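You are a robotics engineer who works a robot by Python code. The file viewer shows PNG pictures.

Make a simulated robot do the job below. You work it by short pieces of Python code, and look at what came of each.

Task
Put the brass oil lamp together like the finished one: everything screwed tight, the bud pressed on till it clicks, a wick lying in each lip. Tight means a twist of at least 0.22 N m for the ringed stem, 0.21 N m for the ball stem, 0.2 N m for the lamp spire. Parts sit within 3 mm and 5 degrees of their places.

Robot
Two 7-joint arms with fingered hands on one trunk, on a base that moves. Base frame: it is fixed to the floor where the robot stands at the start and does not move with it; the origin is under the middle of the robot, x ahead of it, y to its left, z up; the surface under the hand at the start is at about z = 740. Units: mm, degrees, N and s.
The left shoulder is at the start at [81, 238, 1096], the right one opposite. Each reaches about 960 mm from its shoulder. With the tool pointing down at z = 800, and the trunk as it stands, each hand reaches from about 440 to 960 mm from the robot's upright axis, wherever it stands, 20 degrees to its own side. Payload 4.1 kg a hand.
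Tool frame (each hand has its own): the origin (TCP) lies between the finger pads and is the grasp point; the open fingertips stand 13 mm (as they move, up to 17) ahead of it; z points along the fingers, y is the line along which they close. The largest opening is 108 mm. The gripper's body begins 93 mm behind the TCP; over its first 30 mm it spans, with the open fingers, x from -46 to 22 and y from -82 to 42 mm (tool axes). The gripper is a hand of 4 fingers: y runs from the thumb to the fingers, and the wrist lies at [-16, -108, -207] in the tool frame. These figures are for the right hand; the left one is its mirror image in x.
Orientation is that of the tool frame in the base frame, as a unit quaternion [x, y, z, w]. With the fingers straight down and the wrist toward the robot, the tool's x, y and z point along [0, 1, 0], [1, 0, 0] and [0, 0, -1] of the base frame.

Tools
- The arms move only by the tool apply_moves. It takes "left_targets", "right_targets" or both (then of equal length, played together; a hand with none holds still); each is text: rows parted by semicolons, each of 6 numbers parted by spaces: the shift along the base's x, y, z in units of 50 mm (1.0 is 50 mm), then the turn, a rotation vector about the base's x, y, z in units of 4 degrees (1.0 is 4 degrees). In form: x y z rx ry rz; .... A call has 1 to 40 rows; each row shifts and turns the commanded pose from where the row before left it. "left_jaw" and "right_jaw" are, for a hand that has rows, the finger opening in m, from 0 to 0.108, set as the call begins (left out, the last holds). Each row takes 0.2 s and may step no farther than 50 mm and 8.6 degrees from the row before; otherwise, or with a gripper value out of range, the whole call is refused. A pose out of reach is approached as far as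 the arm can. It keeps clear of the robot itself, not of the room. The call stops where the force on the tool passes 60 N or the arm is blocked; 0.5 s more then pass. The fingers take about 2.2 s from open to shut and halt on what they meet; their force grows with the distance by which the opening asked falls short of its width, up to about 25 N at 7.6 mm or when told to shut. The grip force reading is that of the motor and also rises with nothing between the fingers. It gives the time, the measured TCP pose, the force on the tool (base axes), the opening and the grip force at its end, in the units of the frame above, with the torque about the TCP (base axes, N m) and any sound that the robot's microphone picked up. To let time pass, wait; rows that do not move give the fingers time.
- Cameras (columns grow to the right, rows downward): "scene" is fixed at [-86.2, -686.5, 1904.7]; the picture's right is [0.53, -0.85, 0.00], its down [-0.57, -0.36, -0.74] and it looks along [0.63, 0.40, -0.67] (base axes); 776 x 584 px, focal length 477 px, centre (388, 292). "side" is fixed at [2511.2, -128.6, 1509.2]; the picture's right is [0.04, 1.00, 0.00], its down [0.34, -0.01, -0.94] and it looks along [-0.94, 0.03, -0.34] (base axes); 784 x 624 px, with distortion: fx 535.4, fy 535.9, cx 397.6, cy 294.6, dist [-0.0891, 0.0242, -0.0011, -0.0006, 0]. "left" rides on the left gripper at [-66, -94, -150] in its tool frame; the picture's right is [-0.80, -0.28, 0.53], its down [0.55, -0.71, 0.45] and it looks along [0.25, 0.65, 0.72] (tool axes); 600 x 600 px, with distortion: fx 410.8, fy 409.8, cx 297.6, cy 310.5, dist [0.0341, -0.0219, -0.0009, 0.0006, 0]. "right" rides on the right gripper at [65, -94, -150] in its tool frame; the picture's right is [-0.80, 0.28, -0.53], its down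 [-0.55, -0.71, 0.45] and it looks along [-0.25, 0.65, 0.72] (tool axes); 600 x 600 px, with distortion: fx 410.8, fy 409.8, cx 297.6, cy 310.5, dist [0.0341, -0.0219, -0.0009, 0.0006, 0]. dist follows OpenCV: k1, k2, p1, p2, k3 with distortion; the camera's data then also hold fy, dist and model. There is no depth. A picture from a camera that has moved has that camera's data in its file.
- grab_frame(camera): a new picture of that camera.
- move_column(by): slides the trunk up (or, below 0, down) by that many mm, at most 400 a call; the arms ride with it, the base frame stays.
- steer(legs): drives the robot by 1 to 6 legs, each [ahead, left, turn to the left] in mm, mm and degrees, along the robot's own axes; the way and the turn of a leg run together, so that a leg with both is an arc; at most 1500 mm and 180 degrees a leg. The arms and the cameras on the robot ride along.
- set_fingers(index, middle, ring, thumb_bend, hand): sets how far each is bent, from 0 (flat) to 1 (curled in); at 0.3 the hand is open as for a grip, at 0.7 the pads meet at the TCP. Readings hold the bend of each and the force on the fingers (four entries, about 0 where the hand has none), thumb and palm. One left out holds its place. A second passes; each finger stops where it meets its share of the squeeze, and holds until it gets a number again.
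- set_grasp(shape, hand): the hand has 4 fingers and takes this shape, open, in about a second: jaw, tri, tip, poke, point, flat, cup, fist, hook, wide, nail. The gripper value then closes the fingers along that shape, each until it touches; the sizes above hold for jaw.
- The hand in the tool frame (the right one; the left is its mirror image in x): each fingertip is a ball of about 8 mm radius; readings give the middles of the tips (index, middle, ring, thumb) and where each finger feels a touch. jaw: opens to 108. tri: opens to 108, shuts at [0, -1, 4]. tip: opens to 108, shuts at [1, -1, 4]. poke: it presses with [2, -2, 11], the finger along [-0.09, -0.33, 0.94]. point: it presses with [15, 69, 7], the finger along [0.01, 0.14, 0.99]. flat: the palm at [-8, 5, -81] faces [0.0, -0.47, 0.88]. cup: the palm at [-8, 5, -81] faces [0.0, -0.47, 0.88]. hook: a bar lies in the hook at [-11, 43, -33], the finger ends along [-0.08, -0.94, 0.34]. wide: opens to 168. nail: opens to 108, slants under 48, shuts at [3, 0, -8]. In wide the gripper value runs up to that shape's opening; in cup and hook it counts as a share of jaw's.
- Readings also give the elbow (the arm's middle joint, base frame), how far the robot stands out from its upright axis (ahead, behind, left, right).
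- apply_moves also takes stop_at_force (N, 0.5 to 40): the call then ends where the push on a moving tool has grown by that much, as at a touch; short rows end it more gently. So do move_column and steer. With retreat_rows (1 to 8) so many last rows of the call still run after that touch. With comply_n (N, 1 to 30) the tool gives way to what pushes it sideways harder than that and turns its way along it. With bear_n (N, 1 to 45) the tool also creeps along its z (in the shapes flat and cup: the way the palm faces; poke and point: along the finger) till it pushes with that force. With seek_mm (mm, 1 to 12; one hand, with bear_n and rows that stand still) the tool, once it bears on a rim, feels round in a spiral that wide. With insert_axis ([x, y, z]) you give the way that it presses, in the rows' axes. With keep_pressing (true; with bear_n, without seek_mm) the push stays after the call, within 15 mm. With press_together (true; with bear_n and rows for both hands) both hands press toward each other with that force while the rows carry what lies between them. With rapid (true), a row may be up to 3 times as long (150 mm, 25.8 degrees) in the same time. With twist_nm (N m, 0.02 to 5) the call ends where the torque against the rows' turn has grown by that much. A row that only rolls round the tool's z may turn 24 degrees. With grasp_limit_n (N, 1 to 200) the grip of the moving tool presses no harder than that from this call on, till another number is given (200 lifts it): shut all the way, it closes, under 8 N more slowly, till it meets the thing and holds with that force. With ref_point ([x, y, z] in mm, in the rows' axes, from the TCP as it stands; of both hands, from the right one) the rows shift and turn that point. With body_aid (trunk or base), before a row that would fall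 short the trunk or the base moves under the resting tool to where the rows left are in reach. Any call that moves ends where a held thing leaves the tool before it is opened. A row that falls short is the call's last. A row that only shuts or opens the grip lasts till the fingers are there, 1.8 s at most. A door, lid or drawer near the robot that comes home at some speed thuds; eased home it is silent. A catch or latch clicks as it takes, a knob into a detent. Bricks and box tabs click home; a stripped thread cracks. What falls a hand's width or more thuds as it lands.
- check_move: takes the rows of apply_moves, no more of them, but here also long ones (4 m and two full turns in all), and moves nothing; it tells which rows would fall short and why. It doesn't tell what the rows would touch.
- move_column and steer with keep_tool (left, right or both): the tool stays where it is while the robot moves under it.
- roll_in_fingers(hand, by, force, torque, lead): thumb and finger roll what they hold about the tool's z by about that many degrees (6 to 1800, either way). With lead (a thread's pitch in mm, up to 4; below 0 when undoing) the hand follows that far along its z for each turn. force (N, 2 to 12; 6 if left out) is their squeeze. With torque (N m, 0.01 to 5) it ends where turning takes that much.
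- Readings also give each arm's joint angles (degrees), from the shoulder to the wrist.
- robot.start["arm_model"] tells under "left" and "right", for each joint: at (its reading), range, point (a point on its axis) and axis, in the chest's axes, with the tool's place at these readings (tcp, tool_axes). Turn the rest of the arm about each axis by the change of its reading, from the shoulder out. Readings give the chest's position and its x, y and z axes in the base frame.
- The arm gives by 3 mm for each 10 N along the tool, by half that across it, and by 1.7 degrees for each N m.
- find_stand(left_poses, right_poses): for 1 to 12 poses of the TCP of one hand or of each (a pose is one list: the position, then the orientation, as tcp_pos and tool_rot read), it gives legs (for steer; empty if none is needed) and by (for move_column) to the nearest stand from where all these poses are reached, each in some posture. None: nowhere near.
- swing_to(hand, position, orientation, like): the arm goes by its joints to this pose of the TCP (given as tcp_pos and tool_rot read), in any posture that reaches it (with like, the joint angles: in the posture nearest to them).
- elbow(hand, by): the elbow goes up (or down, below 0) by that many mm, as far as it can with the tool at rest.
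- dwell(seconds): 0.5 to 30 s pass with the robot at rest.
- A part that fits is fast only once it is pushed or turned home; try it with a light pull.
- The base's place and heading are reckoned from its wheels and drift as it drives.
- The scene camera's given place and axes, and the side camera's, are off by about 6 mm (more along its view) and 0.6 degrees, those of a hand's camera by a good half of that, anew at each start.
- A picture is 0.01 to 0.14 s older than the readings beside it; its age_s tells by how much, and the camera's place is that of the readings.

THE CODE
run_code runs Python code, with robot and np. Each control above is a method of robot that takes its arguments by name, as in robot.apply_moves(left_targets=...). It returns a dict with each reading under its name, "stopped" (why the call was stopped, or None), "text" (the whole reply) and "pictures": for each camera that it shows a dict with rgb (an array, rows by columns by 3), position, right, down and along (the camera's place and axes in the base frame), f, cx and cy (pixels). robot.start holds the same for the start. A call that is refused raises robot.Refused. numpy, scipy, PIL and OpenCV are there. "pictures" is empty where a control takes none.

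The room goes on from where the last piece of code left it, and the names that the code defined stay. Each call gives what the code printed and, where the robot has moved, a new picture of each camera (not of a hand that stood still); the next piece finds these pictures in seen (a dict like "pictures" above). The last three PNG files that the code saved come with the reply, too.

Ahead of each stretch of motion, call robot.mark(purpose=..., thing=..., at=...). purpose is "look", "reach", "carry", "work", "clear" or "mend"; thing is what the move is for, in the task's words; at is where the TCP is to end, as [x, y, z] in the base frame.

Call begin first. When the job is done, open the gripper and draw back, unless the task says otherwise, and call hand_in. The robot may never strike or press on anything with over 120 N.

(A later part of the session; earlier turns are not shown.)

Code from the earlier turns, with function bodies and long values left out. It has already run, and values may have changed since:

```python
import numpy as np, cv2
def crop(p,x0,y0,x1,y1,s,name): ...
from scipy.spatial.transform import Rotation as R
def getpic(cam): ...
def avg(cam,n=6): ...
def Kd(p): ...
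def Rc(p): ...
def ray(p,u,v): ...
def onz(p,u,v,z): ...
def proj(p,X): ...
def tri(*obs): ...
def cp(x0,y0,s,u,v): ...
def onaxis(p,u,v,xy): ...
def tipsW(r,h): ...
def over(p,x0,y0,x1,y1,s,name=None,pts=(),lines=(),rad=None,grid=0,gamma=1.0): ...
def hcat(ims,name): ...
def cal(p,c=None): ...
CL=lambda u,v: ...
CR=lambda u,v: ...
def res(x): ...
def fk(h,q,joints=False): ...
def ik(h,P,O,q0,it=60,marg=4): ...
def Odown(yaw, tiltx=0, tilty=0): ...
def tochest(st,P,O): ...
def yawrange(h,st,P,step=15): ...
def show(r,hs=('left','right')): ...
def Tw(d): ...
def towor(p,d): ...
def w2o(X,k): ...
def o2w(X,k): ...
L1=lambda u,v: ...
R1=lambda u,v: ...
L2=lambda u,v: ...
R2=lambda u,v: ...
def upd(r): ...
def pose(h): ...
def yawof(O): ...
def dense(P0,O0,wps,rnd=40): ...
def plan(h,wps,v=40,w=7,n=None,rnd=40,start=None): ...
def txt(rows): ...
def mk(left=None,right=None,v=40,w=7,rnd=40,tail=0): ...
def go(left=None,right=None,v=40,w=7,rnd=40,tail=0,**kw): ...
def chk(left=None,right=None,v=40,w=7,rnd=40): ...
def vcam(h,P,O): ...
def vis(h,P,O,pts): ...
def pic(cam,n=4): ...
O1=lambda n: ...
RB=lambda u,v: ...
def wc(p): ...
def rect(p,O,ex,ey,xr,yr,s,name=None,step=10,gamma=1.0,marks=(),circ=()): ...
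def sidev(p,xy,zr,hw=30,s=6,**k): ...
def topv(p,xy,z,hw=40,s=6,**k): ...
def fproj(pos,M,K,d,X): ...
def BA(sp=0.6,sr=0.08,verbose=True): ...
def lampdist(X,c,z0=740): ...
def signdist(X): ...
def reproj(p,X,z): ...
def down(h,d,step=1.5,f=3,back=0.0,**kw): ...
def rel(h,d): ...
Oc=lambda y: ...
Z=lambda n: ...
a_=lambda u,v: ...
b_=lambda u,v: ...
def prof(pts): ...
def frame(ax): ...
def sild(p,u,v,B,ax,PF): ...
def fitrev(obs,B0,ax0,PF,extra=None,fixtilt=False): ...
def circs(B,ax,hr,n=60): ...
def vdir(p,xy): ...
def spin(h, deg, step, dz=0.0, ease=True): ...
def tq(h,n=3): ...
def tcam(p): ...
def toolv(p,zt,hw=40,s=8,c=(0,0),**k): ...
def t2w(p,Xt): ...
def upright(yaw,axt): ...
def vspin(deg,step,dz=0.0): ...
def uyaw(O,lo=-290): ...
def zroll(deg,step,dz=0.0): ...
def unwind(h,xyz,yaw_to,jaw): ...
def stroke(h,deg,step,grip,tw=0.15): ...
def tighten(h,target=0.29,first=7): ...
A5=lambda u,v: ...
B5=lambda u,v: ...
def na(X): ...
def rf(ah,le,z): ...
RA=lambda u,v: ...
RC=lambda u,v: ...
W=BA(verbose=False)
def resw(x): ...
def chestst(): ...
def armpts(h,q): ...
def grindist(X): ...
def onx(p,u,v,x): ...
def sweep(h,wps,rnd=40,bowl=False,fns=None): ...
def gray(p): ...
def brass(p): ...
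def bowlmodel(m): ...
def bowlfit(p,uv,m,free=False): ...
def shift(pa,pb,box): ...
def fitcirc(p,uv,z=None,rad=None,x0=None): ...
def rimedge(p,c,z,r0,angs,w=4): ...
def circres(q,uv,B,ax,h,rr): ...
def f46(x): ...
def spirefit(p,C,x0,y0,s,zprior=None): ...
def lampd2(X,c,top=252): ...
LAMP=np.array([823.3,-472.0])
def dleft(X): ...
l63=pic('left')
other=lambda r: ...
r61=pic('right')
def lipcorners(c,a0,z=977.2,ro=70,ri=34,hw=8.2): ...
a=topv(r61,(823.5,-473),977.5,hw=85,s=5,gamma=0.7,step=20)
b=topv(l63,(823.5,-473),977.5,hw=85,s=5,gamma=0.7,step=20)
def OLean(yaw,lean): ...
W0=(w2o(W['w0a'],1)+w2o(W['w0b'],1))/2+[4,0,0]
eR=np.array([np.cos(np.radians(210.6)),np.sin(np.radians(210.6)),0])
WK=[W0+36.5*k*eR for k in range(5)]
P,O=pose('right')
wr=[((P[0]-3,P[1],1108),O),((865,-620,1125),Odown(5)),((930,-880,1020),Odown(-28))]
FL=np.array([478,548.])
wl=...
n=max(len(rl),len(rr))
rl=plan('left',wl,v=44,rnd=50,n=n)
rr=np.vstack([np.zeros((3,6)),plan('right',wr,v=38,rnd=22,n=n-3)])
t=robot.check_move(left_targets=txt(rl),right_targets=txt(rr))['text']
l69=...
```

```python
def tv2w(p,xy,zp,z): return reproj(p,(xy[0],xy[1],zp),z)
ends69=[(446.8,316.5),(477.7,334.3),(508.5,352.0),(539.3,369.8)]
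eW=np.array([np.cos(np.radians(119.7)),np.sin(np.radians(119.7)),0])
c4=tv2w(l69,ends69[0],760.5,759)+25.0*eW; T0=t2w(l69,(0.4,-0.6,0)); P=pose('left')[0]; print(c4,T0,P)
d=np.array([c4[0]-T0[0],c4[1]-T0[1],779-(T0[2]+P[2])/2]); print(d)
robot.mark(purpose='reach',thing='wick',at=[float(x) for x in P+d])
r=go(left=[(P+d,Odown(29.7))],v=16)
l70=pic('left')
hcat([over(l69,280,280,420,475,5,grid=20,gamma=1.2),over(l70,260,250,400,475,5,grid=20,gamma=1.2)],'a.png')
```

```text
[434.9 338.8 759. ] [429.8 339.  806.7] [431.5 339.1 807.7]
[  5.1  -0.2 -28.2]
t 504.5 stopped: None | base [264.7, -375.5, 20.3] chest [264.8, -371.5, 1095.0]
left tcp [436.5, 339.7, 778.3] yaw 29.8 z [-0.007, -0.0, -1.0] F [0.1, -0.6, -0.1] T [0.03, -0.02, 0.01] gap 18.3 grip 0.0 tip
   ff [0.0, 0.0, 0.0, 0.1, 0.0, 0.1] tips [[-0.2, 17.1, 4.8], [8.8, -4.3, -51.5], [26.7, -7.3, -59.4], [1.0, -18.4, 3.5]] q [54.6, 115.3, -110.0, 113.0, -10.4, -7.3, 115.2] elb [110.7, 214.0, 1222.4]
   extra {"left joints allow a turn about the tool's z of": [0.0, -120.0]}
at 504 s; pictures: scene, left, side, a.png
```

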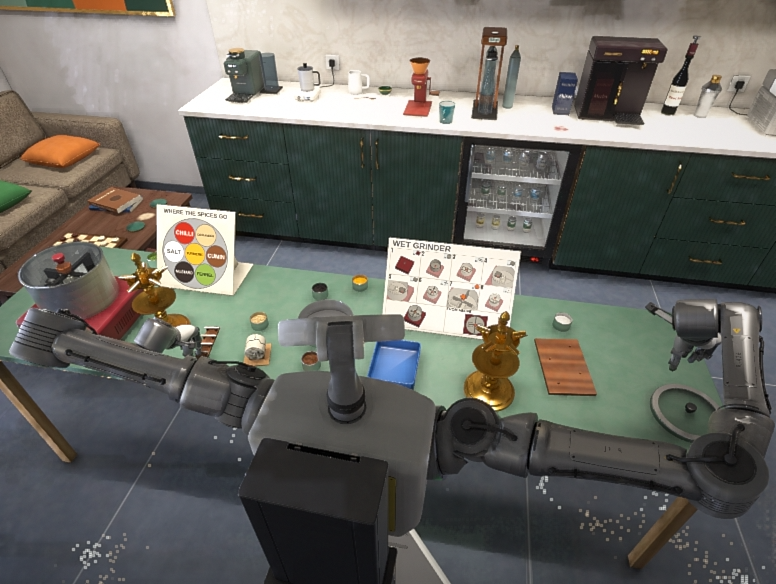

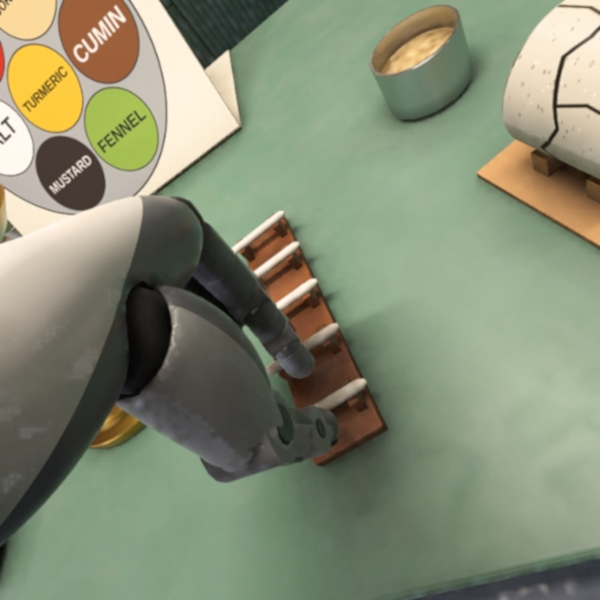

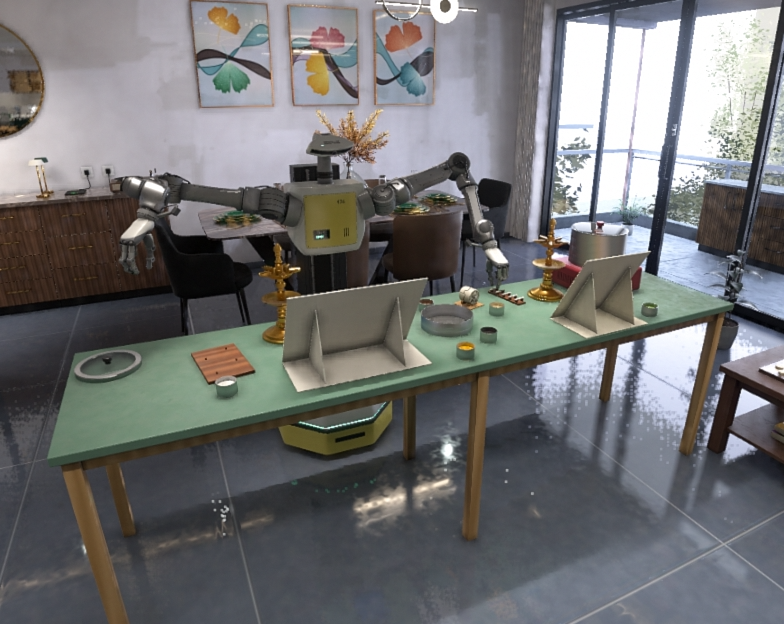

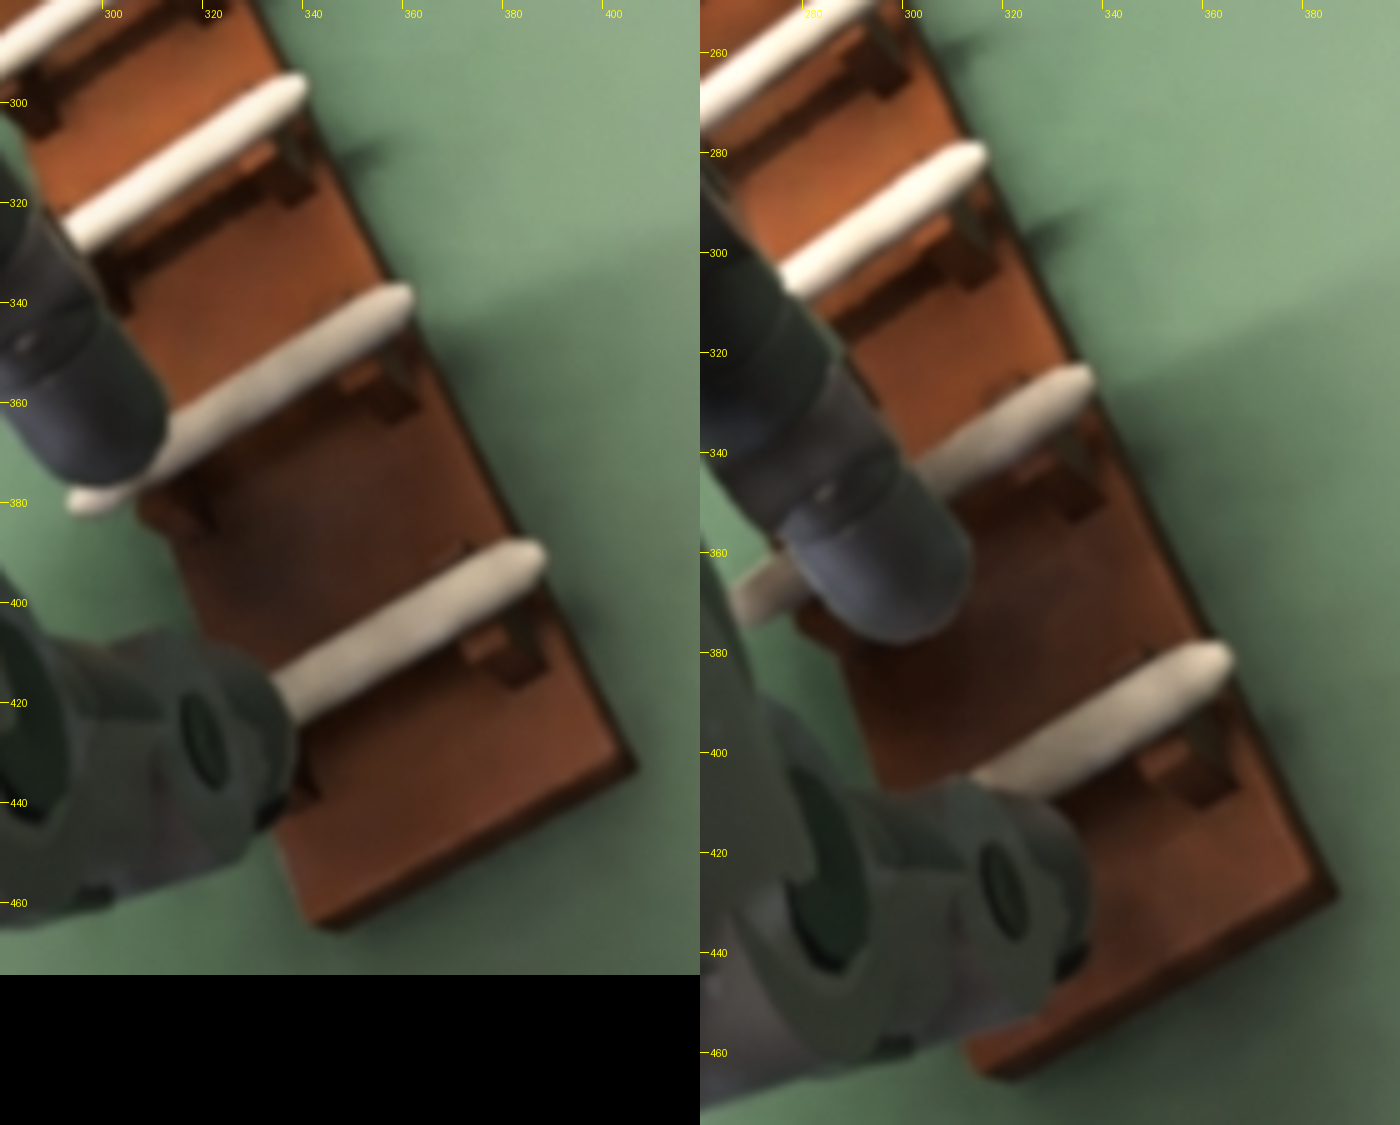

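```python
A69=dict(rt=(617,748),rb=(639,769),lt=(308,922),lb=(335,935),w4=(545,552),w3=(413,292),w2=(306,83),w3b=(68,507))
A70=dict(rt=(614,874),rb=(640,895),lt=(277,1072),lb=(310,1082),w4=(532,653),w3=(393,373),w2=(286,151))
U69={k:cp(280,280,5,*v) for k,v in A69.items()}; U70={k:cp(260,250,5,*v) for k,v in A70.items()}
for k in A70: X,e=tri((l69,*U69[k]),(l70,*U70[k])); print(k,np.round(X,1),e)
for p,U in ((l69,U69),(l70,U70)):
    rb,lb=onz(p,*U['rb'],740),onz(p,*U['lb'],740); mid=(rb+lb)/2; e=(lb-rb)/np.linalg.norm(lb-rb)
    def ht(k,X):
        o,d=ray(p,*U[k]); t=np.linalg.norm(X[:2]-o[:2])/np.linalg.norm(d[:2]); return (o+d*t)[2]
    print('width',np.linalg.norm(lb-rb),'dir',np.degrees(np.arctan2(e[1],e[0])),'top',ht('rt',rb),ht('lt',lb),'tcp',t2w(p,(0,0,0)))
    for z in (755,757,759,761):
        out=[(onz(p,*U[k],z)-mid)@e for k in ('w4','w3','w2')+(('w3b',) if 'w3b' in U else ())]; print(z,np.round(out,1),'from end',np.round((onz(p,*U['w4'],z)-mid)@np.array([e[1],-e[0],0]),1),'sp',np.round(np.linalg.norm(onz(p,*U['w4'],z)-onz(p,*U['w2'],z))/2,2))
```

```text
rt [434.2 319.5 729.3] [0.0, 0.0]
rb [433.3 318.9 723.5] [0.1, 0.1]
lt [411.9 353.5 733.4] [0.0, 0.0]
lb [412.1 354.2 725.1] [0.1, 0.1]
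w4 [451.4 322.  746.9] [0.2, 0.2]
w3 [483.1 339.8 749.9] [0.1, 0.1]
w2 [516.7 359.9 747.6] [0.2, 0.2]
width 38.856673370250135 dir 120.41262682038946 top 747.3121875793508 746.6214649984827 tcp [430.5 339.  806.7]
755 [-24.1 -24.2 -24.2  26.9] from end 19.2 sp 36.58
757 [-24.5 -24.6 -24.6  26. ] from end 18.2 sp 36.22
759 [-24.9 -25.  -25.   25.1] from end 17.2 sp 35.86
761 [-25.3 -25.4 -25.4  24.2] from end 16.2 sp 35.49
width 38.50635880675656 dir 120.12962554571723 top 746.8449518755023 746.4400919198243 tcp [435.7 339.4 777.3]
755 [-23.7 -23.5 -23.7] from end 19.4 sp 36.37
757 [-24.2 -24.  -24.2] from end 18.3 sp 35.95
759 [-24.7 -24.5 -24.6] from end 17.2 sp 35.53
761 [-25.1 -25.  -25.1] from end 16.1 sp 35.11
at 504 s; pictures: none, as the robot has not moved
```

```python
def wicktool(p,uv1,uv2,zt):
    q=tcam(p); A=onz(q,*uv1,zt); Bq=onz(q,*uv2,zt); e=(Bq-A)/np.linalg.norm(Bq-A); c=A+25.0*e
    print('tip',np.round(A,1),'centre',np.round(c,1),'dir %.1f'%np.degrees(np.arctan2(e[1],e[0]))); return c,e
c,e=wicktool(l70,U70['w4'],cp(260,250,5,320,782),19.3)
P,O=pose('left'); d=O@np.array([c[0]-0.4,c[1]+0.6,19.3-3.8]); print(d)
robot.mark(purpose='reach',thing='wick',at=[float(x) for x in P+d])
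w=np.array([.25,.35,.25,.15]); rows=np.hstack([np.outer(w,d)/50,np.zeros((4,3))])
r=upd(robot.apply_moves(left_targets=txt(rows),stop_at_force=3)); show(r,['left'])
l71=pic('left')
hcat([toolv(l71,3.8,hw=35,s=9,gamma=1.0,step=5),over(l71,250,320,390,450,5,grid=20)],'a.png')
```

```text
tip [-23.6  -2.6  19.3] centre [ 1.4 -2.8 19.3] dir -0.5
[ -2.5  -0.2 -15.5]
t 505.6 stopped: None | base [264.7, -375.5, 20.3] chest [264.9, -371.4, 1095.0]
left tcp [433.4, 339.1, 761.6] yaw 29.8 z [-0.007, -0.0, -1.0] F [-0.4, -0.1, 0.4] T [-0.02, 0.02, -0.03] gap 18.3 grip 0.1 tip
   ff [0.1, 0.0, 0.0, 0.0, 0.1, 0.0] tips [[-0.2, 17.1, 4.8], [8.8, -4.3, -51.5], [26.7, -7.3, -59.4], [1.0, -18.4, 3.5]] q [63.5, 113.7, -120.1, 109.6, -23.6, -6.2, 127.6] elb [113.3, 217.0, 1214.3]
   extra {"left joints allow a turn about the tool's z of": [0.0, -120.0]}
at 506 s; pictures: scene, left, side, a.png
```

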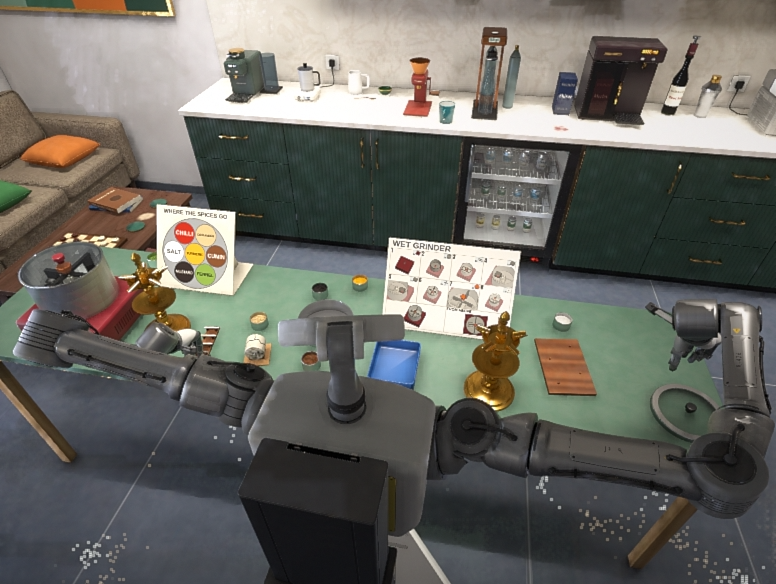

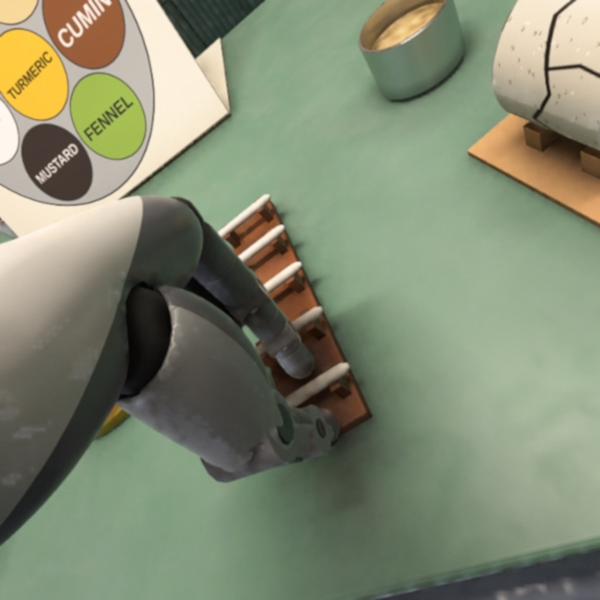

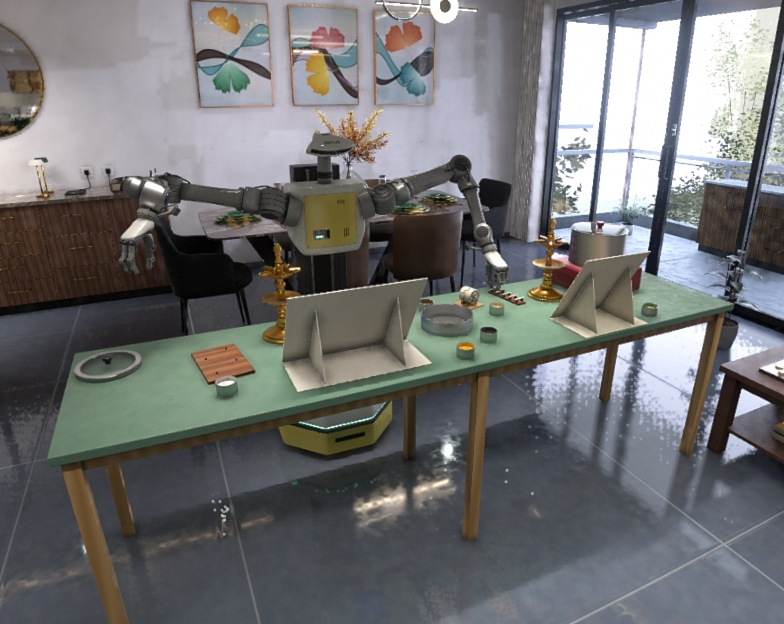

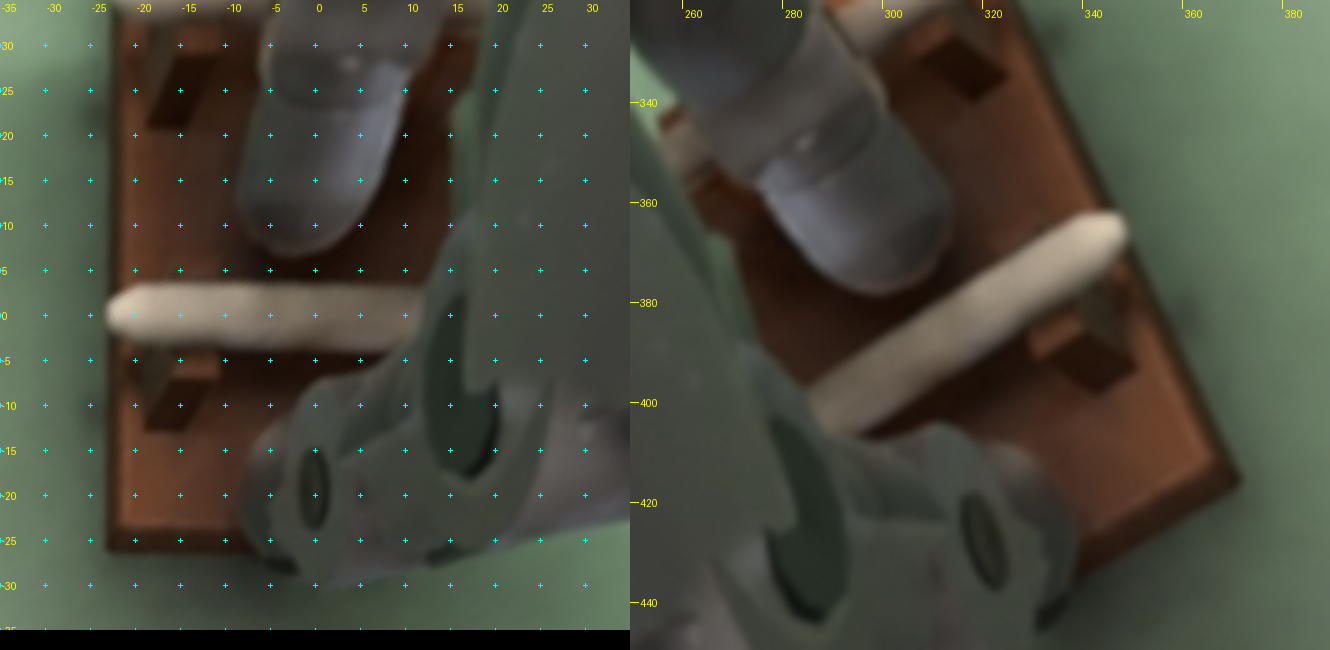

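```python
robot.mark(purpose='reach',thing='wick',at=[433,339,762])
r=upd(robot.apply_moves(left_targets=Z(1),left_jaw=0.0,grasp_limit_n=6)); show(r,['left'])
l72=pic('left')
ff=r['left_finger forces']
if ff[0]>2 and ff[4]>2:
    robot.mark(purpose='carry',thing='wick',at=[433,339,785])
    r=upd(robot.apply_moves(left_targets=txt([[0,0,k/50,0,0,0] for k in (3,7,8,5)]))); show(r,['left'])
l73=pic('left')
hcat([toolv(p,3.8,hw=35,s=9,gamma=1.0,step=5) for p in (l72,l73)],'a.png')
```

```text
t 507.1 stopped: None | base [264.7, -375.5, 20.3] chest [264.8, -371.5, 1095.0]
left tcp [433.1, 339.1, 761.6] yaw 29.8 z [-0.007, -0.0, -1.0] F [0.0, 0.2, 0.0] T [-0.03, -0.03, 0.01] gap 3.3 grip 5.9 tip
   ff [4.8, 0.0, 0.0, 0.0, 4.6, 0.1] tips [[-1.1, 6.0, 3.6], [8.1, -3.7, -55.6], [26.8, -7.0, -64.8], [-0.9, -9.1, 2.5]] q [63.4, 113.7, -120.0, 109.6, -23.5, -6.2, 127.5] elb [113.3, 217.0, 1214.3]
   extra {'left_mean force': [-0.14, 0.01, 0.44], 'left_touch': [[-1.5, 3.4, 2.4], None, None, [-0.5, -3.7, 0.9]], 'right_mean force': [-0.07, 0.04, -0.33], "left joints allow a turn about the tool's z of": [0.0, -120.0]}
t 509.5 stopped: None | base [264.7, -375.5, 20.3] chest [264.8, -371.6, 1095.0]
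left tcp [433.4, 339.7, 786.2] yaw 29.9 z [-0.005, -0.001, -1.0] F [-0.9, 0.2, 0.3] T [0.01, -0.02, 0.01] gap 2.3 grip 6.2 tip
   ff [4.2, 0.0, 0.0, 0.0, 4.1, 0.1] tips [[-1.1, 6.0, 3.6], [8.9, -2.6, -63.7], [26.5, -4.5, -70.8], [-1.1, -10.1, 2.7]] q [51.1, 116.5, -106.1, 114.2, -8.0, -7.2, 113.0] elb [107.7, 206.0, 1231.4]
   extra {'left_touch': [[-1.6, 2.0, 2.4], None, None, [-0.4, -4.0, 0.5]], "left joints allow a turn about the tool's z of": [0.0, -120.0]}
at 510 s; pictures: scene, left, side, a.png
```

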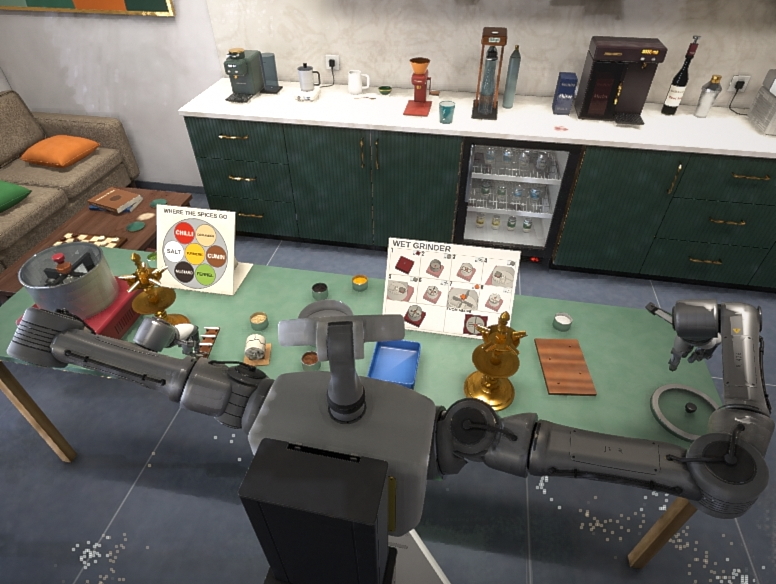

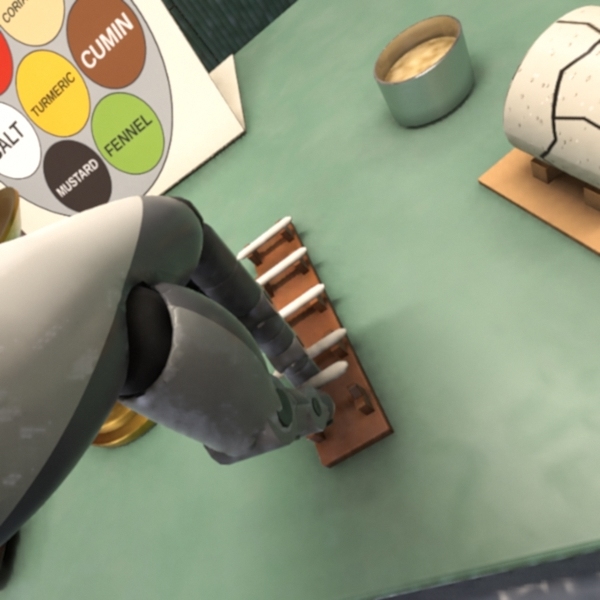

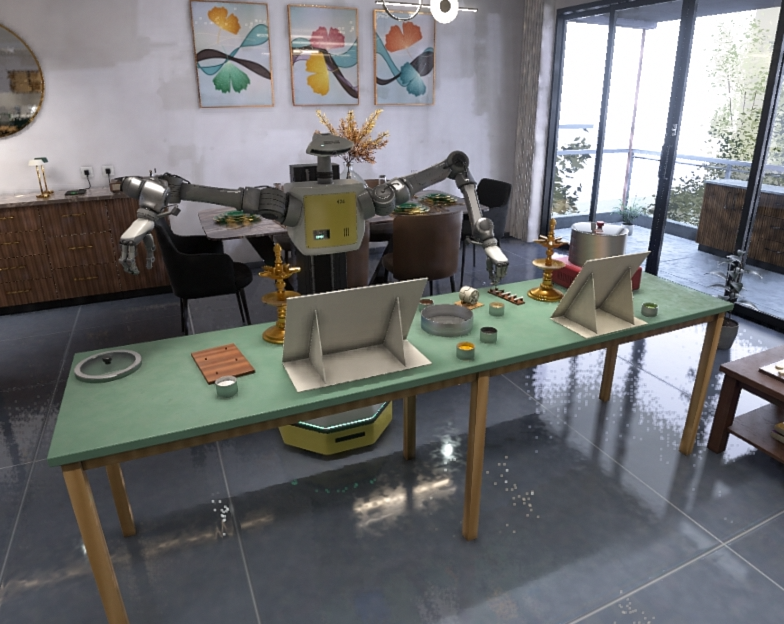

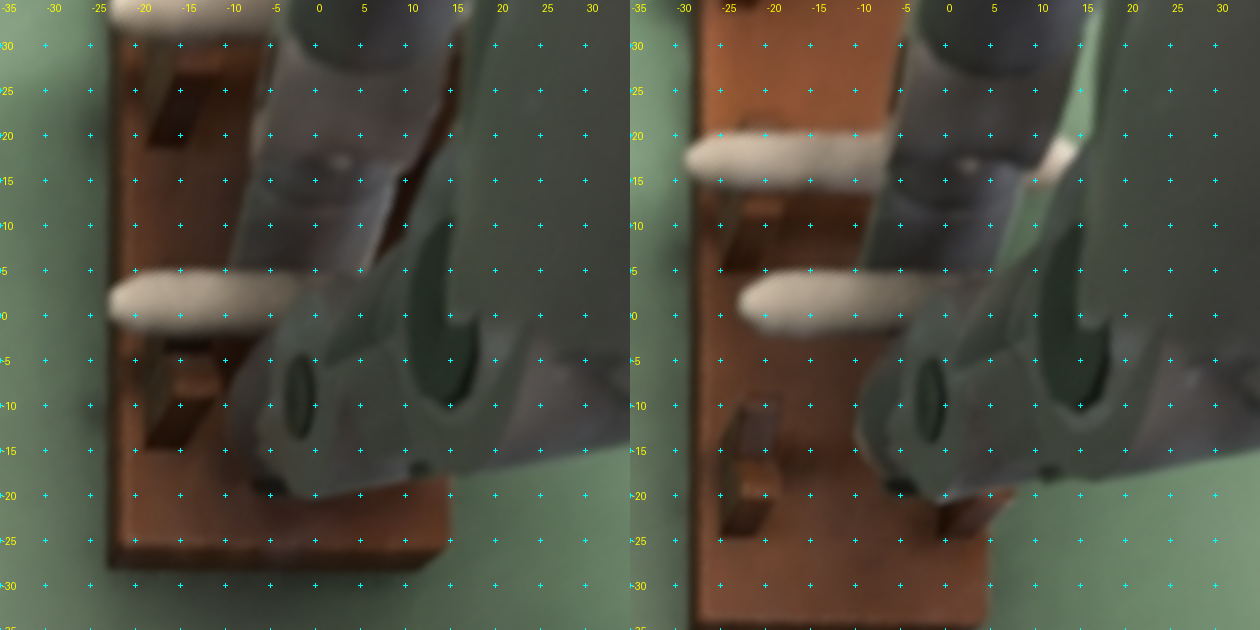

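```python
LC=np.array([824.6,-474.2]); LZ=977.3
def lippose(a,wc,inward=False,lean=0,h=12,rc=50):
    e=np.array([np.cos(np.radians(a)),np.sin(np.radians(a)),0]); O=OLean(a+90 if inward else a-90,lean)
    X=np.array([*LC,0])+rc*e; P=X-O@np.array(wc); P[2]=LZ+9.0+h-(O@np.array([-1,-1.5,3.3]))[2]; return P,O
def toLamp(P,O,pre):
    return [((490,315,880),pose('left')[1]),((665,205,985),None),((770,-30,1035),None)]+pre+[(P,O)]
def withrot(wps,O0,O1,f0=0.0,f1=1.0):
    Ps=np.array([pose('left')[0]]+[np.array(w[0],float) for w in wps]); s=np.concatenate([[0],np.cumsum(np.linalg.norm(np.diff(Ps,axis=0),axis=1))]); s/=s[-1]
    return s
WC=np.array([1.1,-0.6,0.7]); P1,O1_=lippose(94,WC); print(P1)
wl=[((490,315,880),Odown(28)),((665,205,985),Odown(20)),((770,-30,1035),Odown(12)),((815,-350,1035),Odown(5)),(P1,O1_)]
sweep('left',wl,rnd=50,fns={'lamp':lambda X:lampd2(X,LC,328),'fin':lambda X:lampdist(X,FL)})
t=robot.check_move(**mk(left=wl,v=46,rnd=50))['text']; print(t)
```

```text
[ 821.8 -425.4 1001.6]
[433. 340. 786.] 30 True [  51.  116. -106.  114.   -7.   -7.  113.] ['lamp hand 738 arm 556 bowl 0', 'fin hand 81 arm 159 bowl 0']
[481. 318. 861.] 28 True [ 22. 122. -65. 125.  35. -15.  80.] ['lamp hand 699 arm 561 bowl 0', 'fin hand 91 arm 171 bowl 0']
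[544. 281. 912.] 26 True [ 13. 120. -39. 129.  58. -27.  65.] ['lamp hand 645 arm 563 bowl 0', 'fin hand 142 arm 208 bowl 0']
[614. 237. 954.] 22 True [ 18.  98. -17. 129.  69. -59.  52.] ['lamp hand 588 arm 562 bowl 0', 'fin hand 216 arm 256 bowl 0']
[673. 182. 989.] 19 True [ 40.  83. -25. 128.  68. -78.  53.] ['lamp hand 530 arm 558 bowl 0', 'fin hand 302 arm 248 bowl 0']
[ 711.  101. 1007.] 16 True [ 52.  73. -32. 131.  65. -89.  60.] ['lamp hand 456 arm 530 bowl 0', 'fin hand 395 arm 215 bowl 0']
[ 748.   19. 1025.] 14 True [ 63.  61. -38. 130.  64. -97.  66.] ['lamp hand 386 arm 462 bowl 0', 'fin hand 484 arm 214 bowl 0']
[ 775.  -67. 1035.] 11 True [  72.   50.  -44.  129.   62. -102.   73.] ['lamp hand 319 arm 395 bowl 0', 'fin hand 565 arm 253 bowl 0']
[ 788. -158. 1035.] 9 True [  78.   39.  -50.  127.   60. -106.   80.] ['lamp hand 240 arm 326 bowl 0', 'fin hand 646 arm 317 bowl 0']
[ 801. -249. 1035.] 7 True [  83.   28.  -54.  121.   58. -107.   85.] ['lamp hand 151 arm 254 bowl 0', 'fin hand 729 arm 395 bowl 0']
[ 813. -340. 1032.] 5 True [  89.   17.  -58.  113.   56. -106.   88.] ['lamp hand 70 arm 192 bowl 0', 'fin hand 811 arm 477 bowl 0']
[ 822. -425. 1002.] 4 True [  91.    6.  -63.  103.   53. -103.   90.] ['lamp hand 10 arm 130 bowl 0', 'fin hand 883 arm 539 bowl 0']
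every row is in reach
left fingertips at the last pose, as now bent (base frame): [[829.0, -426.0, 997.0], [818.0, -416.0, 1064.0], [816.0, -398.0, 1072.0], [812.0, -427.0, 998.0]]
at 510 s; pictures: scene, side
```

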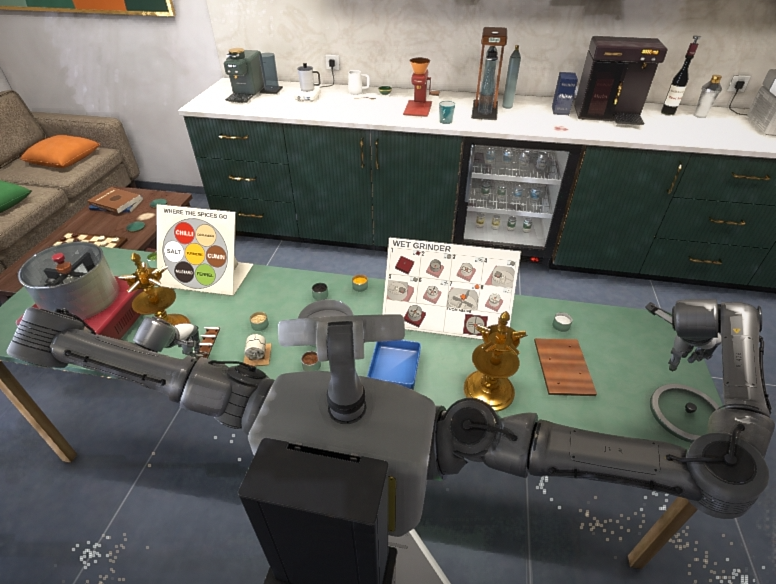

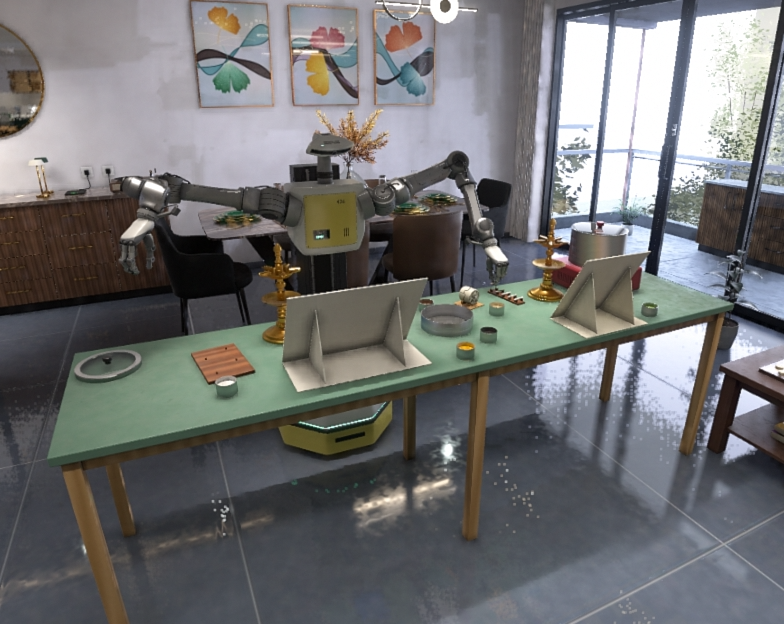

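```python
robot.mark(purpose='carry',thing='wick',at=[float(x) for x in P1])
r=go(left=wl,v=44,rnd=50)
l74=pic('left')
def lipview(p,a,z,name=None,s=7,c=None,gamma=0.8,xr=(5,95),yr=(-30,30)):
    c=LC if c is None else c
    e=np.array([np.cos(np.radians(a)),np.sin(np.radians(a)),0]); t=np.array([-e[1],e[0],0])
    return rect(p,(c[0],c[1],z),e,t,xr,yr,s,name=name,step=5,gamma=gamma)
hcat([toolv(l74,0.7,hw=35,s=9,gamma=0.9,step=5),lipview(l74,94,LZ,s=9)],'a.png')
```

```text
t 515.8 stopped: None | base [264.7, -375.5, 20.3] chest [266.0, -375.3, 1095.4]
left tcp [822.3, -426.6, 1002.6] yaw 4.1 z [0.004, -0.007, -1.0] F [0.2, -0.7, -0.3] T [0.03, 0.01, 0.01] gap 1.7 grip 6.1 tip
   ff [4.2, 0.1, 0.0, 0.0, 4.1, 0.0] tips [[-1.9, 6.2, 4.1], [8.9, -2.6, -63.7], [26.5, -4.5, -70.8], [-1.2, -8.6, 3.8]] q [99.9, 11.2, -70.4, 105.1, 60.6, -93.8, 96.8] elb [645.3, -83.4, 1169.1]
   extra {'left_touch': [[-2.1, 3.1, -0.6], None, None, [-0.7, -3.4, -0.3]], "left joints allow a turn about the tool's z of": [160.0, -70.0]}
at 516 s; pictures: scene, left, side, a.png
```

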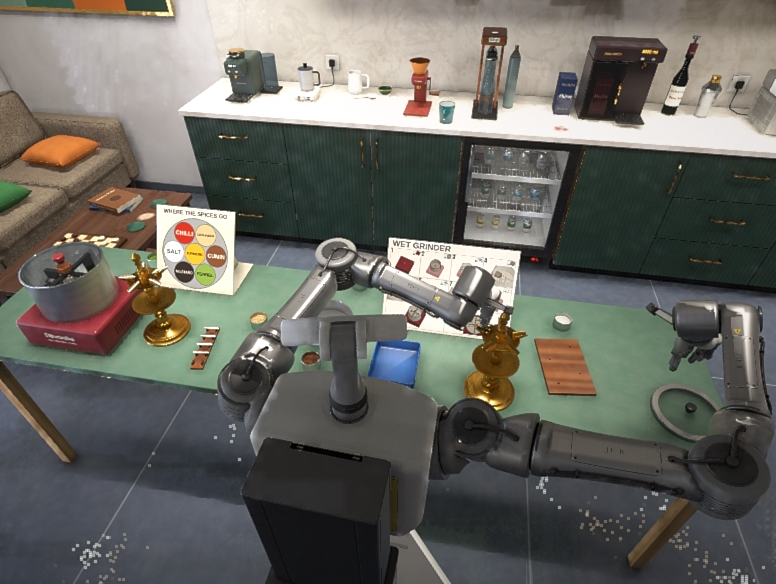

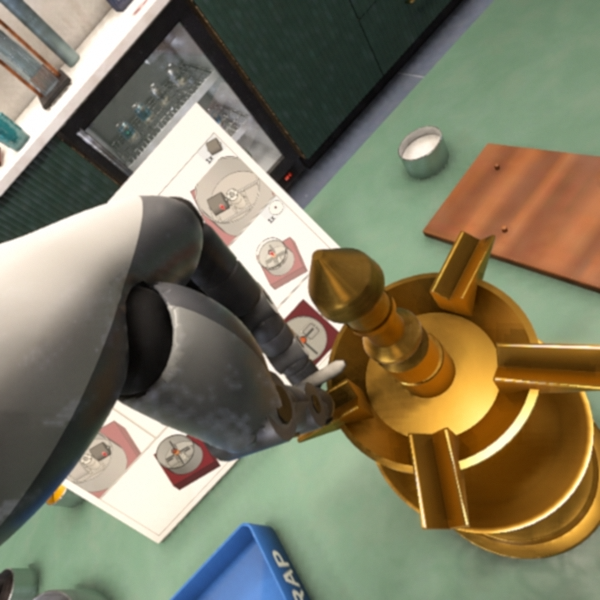

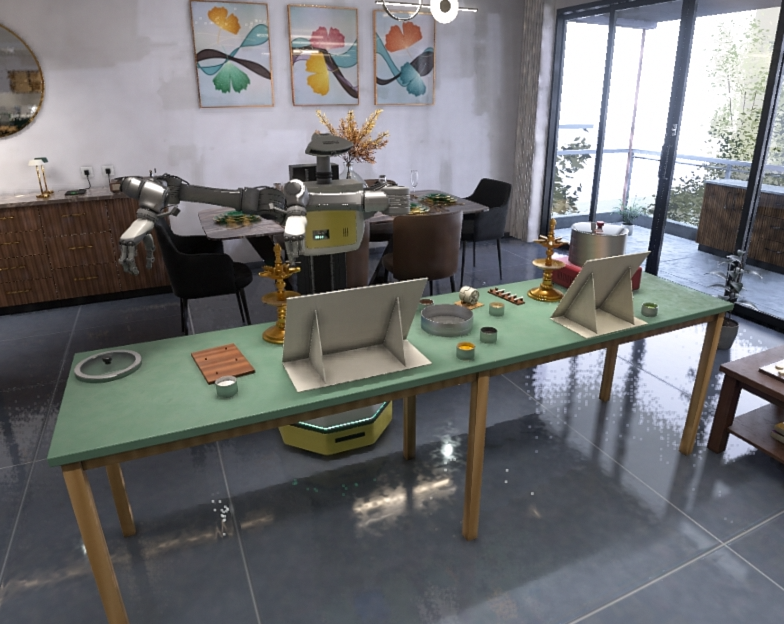

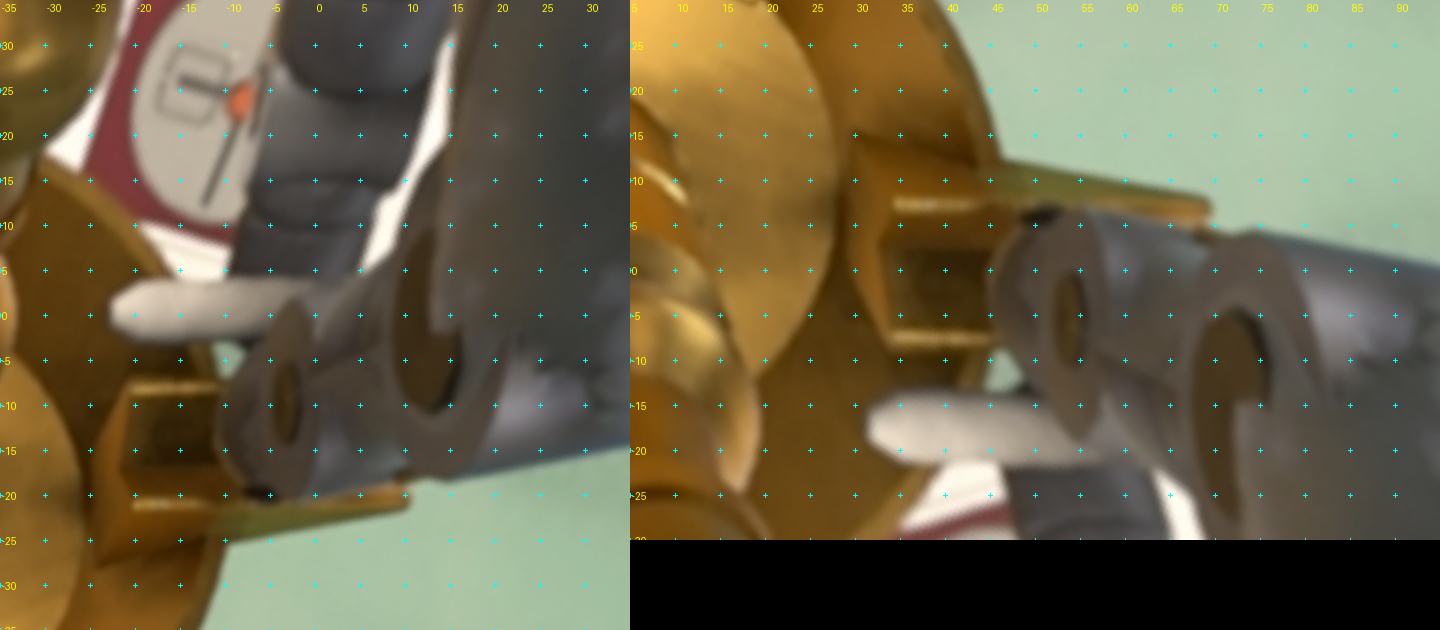

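```python
def lipdelta(p,a,wc,dr=0,dt=0,rc=50):
    e=np.array([np.cos(np.radians(a)),np.sin(np.radians(a)),0]); t=np.array([-e[1],e[0],0])
    X=t2w(p,wc); T=np.array([*LC,0])+(rc+dr)*e+dt*t; d=T-X; tip=t2w(p,(-1,-1.5,3.6)); d[2]=LZ+10.3-tip[2]; print('wick',np.round(X,1),'tip z %.1f'%tip[2],'delta',np.round(d,1)); return d
d=lipdelta(l74,94,(1.6,-0.8,-1.5),dr=-0.1,dt=-0.1)
robot.mark(purpose='carry',thing='wick',at=[float(x) for x in pose('left')[0]+d])
w=np.array([.3,.35,.22,.13]); rows=np.hstack([np.outer(w,d)/50,np.zeros((4,3))])
r=upd(robot.apply_moves(left_targets=txt(rows),stop_at_force=2)); show(r,['left'])
l75=pic('left')
d=lipdelta(l75,94,(1.6,-0.8,-1.5))
hcat([toolv(l75,-1.5,hw=35,s=9,gamma=0.9,step=5),lipview(l75,94,LZ,s=9)],'a.png')
```

```text
wick [ 820.4 -422.9 1003. ] tip z 997.9 delta [  0.8  -1.6 -10.3]
t 517.1 stopped: None | base [264.7, -375.5, 20.3] chest [266.1, -375.3, 1095.4]
left tcp [822.0, -427.5, 990.7] yaw 4.1 z [0.004, -0.004, -1.0] F [0.1, -0.1, 0.4] T [0.0, 0.02, 0.07] gap 1.1 grip 6.0 tip
   ff [4.2, 0.1, 0.0, 0.0, 4.6, 0.1] tips [[-1.9, 6.2, 4.1], [8.9, -2.6, -63.7], [26.5, -4.5, -70.8], [-1.2, -8.6, 3.8]] q [99.2, 10.6, -71.3, 105.1, 59.5, -93.5, 97.3] elb [646.3, -83.7, 1160.5]
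   extra {'left_touch': [[-1.8, 3.4, 0.2], None, None, [-0.2, -2.7, 0.0]], "left joints allow a turn about the tool's z of": [160.0, -70.0]}
wick [ 820.5 -426.   992. ] tip z 986.9 delta [0.6 1.7 0.7]
at 517 s; pictures: scene, left, side, a.png
```

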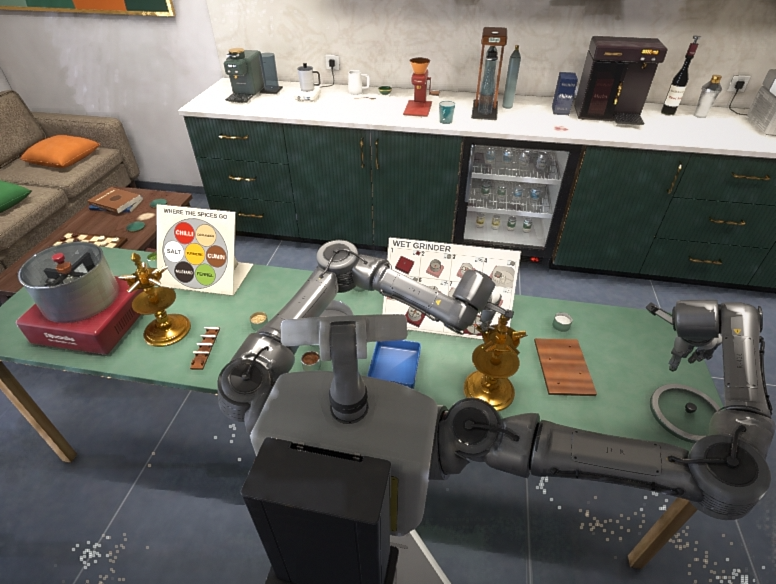

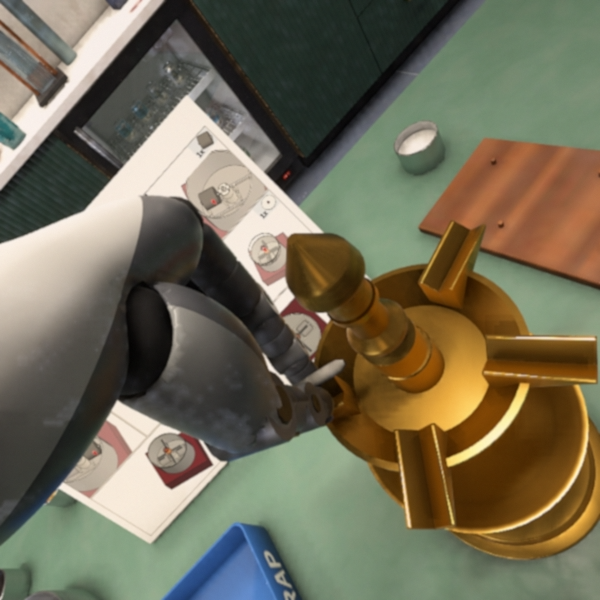

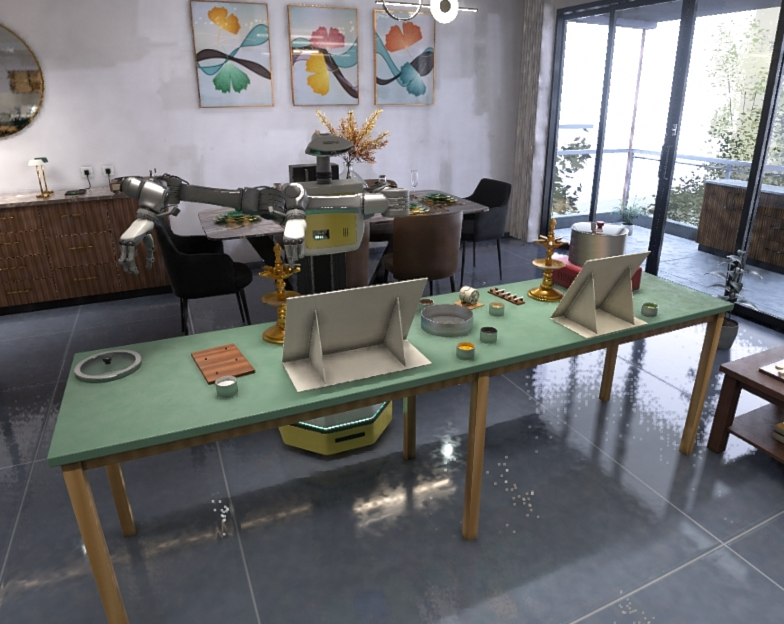

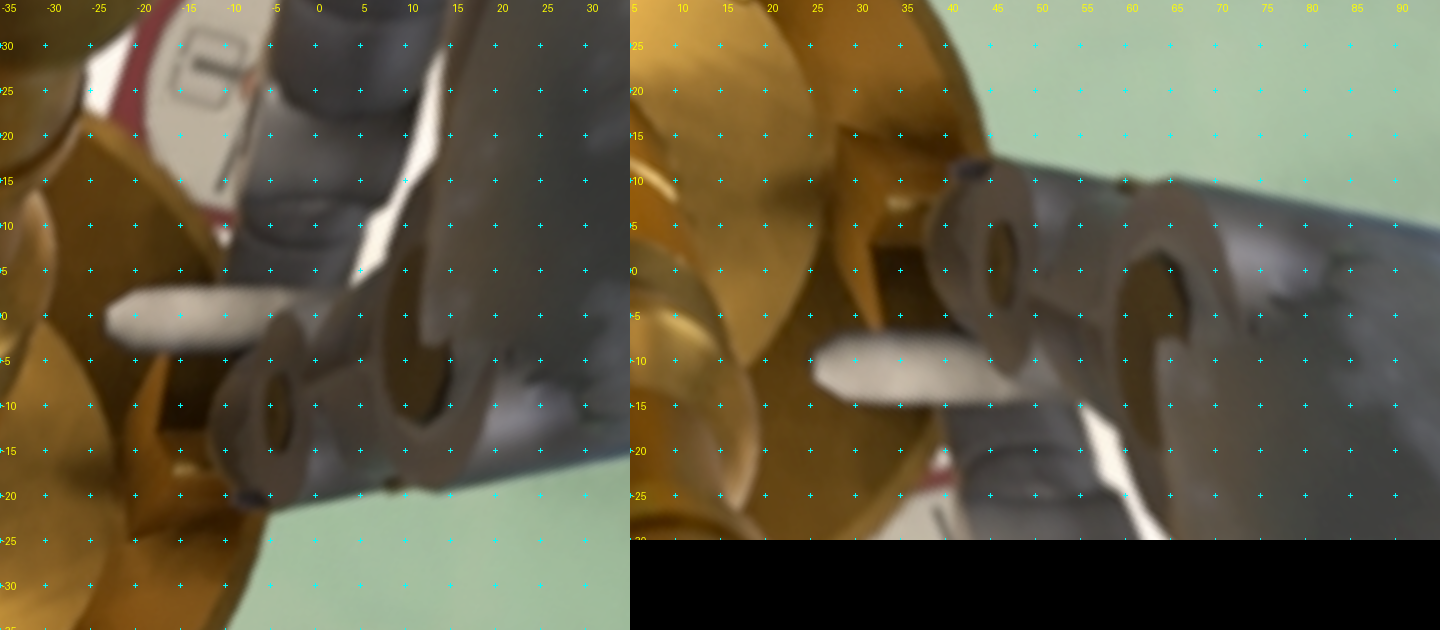

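```python
robot.mark(purpose='clear',thing='wick',at=[822,-427,1012])
rows=np.array([[0]*6]*3+[[0,0,k/50,0,0,0] for k in (5,9,7)])
r=upd(robot.apply_moves(left_targets=txt(rows),left_jaw=0.019)); show(r,['left']); print(other(r))
l76=pic('left')
hcat([lipview(l76,94,975.6,s=9),lipview(l76,94,LZ,s=9)],'a.png')
```

```text
t 519.8 stopped: None | base [264.7, -375.5, 20.3] chest [266.1, -375.2, 1095.4]
left tcp [823.8, -426.5, 1011.5] yaw 4.1 z [0.004, -0.007, -1.0] F [0.2, 0.3, -0.9] T [-0.04, -0.03, 0.0] gap 19.9 grip 0.0 tip
   ff [0.0, 0.0, 0.1, 0.0, 0.0, 0.1] tips [[0.6, 17.3, 3.7], [9.2, -4.3, -52.2], [26.7, -8.1, -59.8], [-0.3, -17.7, 2.7]] q [100.6, 11.0, -69.4, 104.3, 61.3, -94.3, 96.1] elb [642.6, -81.5, 1176.3]
   extra {"left joints allow a turn about the tool's z of": [160.0, -70.0]}
[]
at 520 s; pictures: scene, left, side, a.png
```

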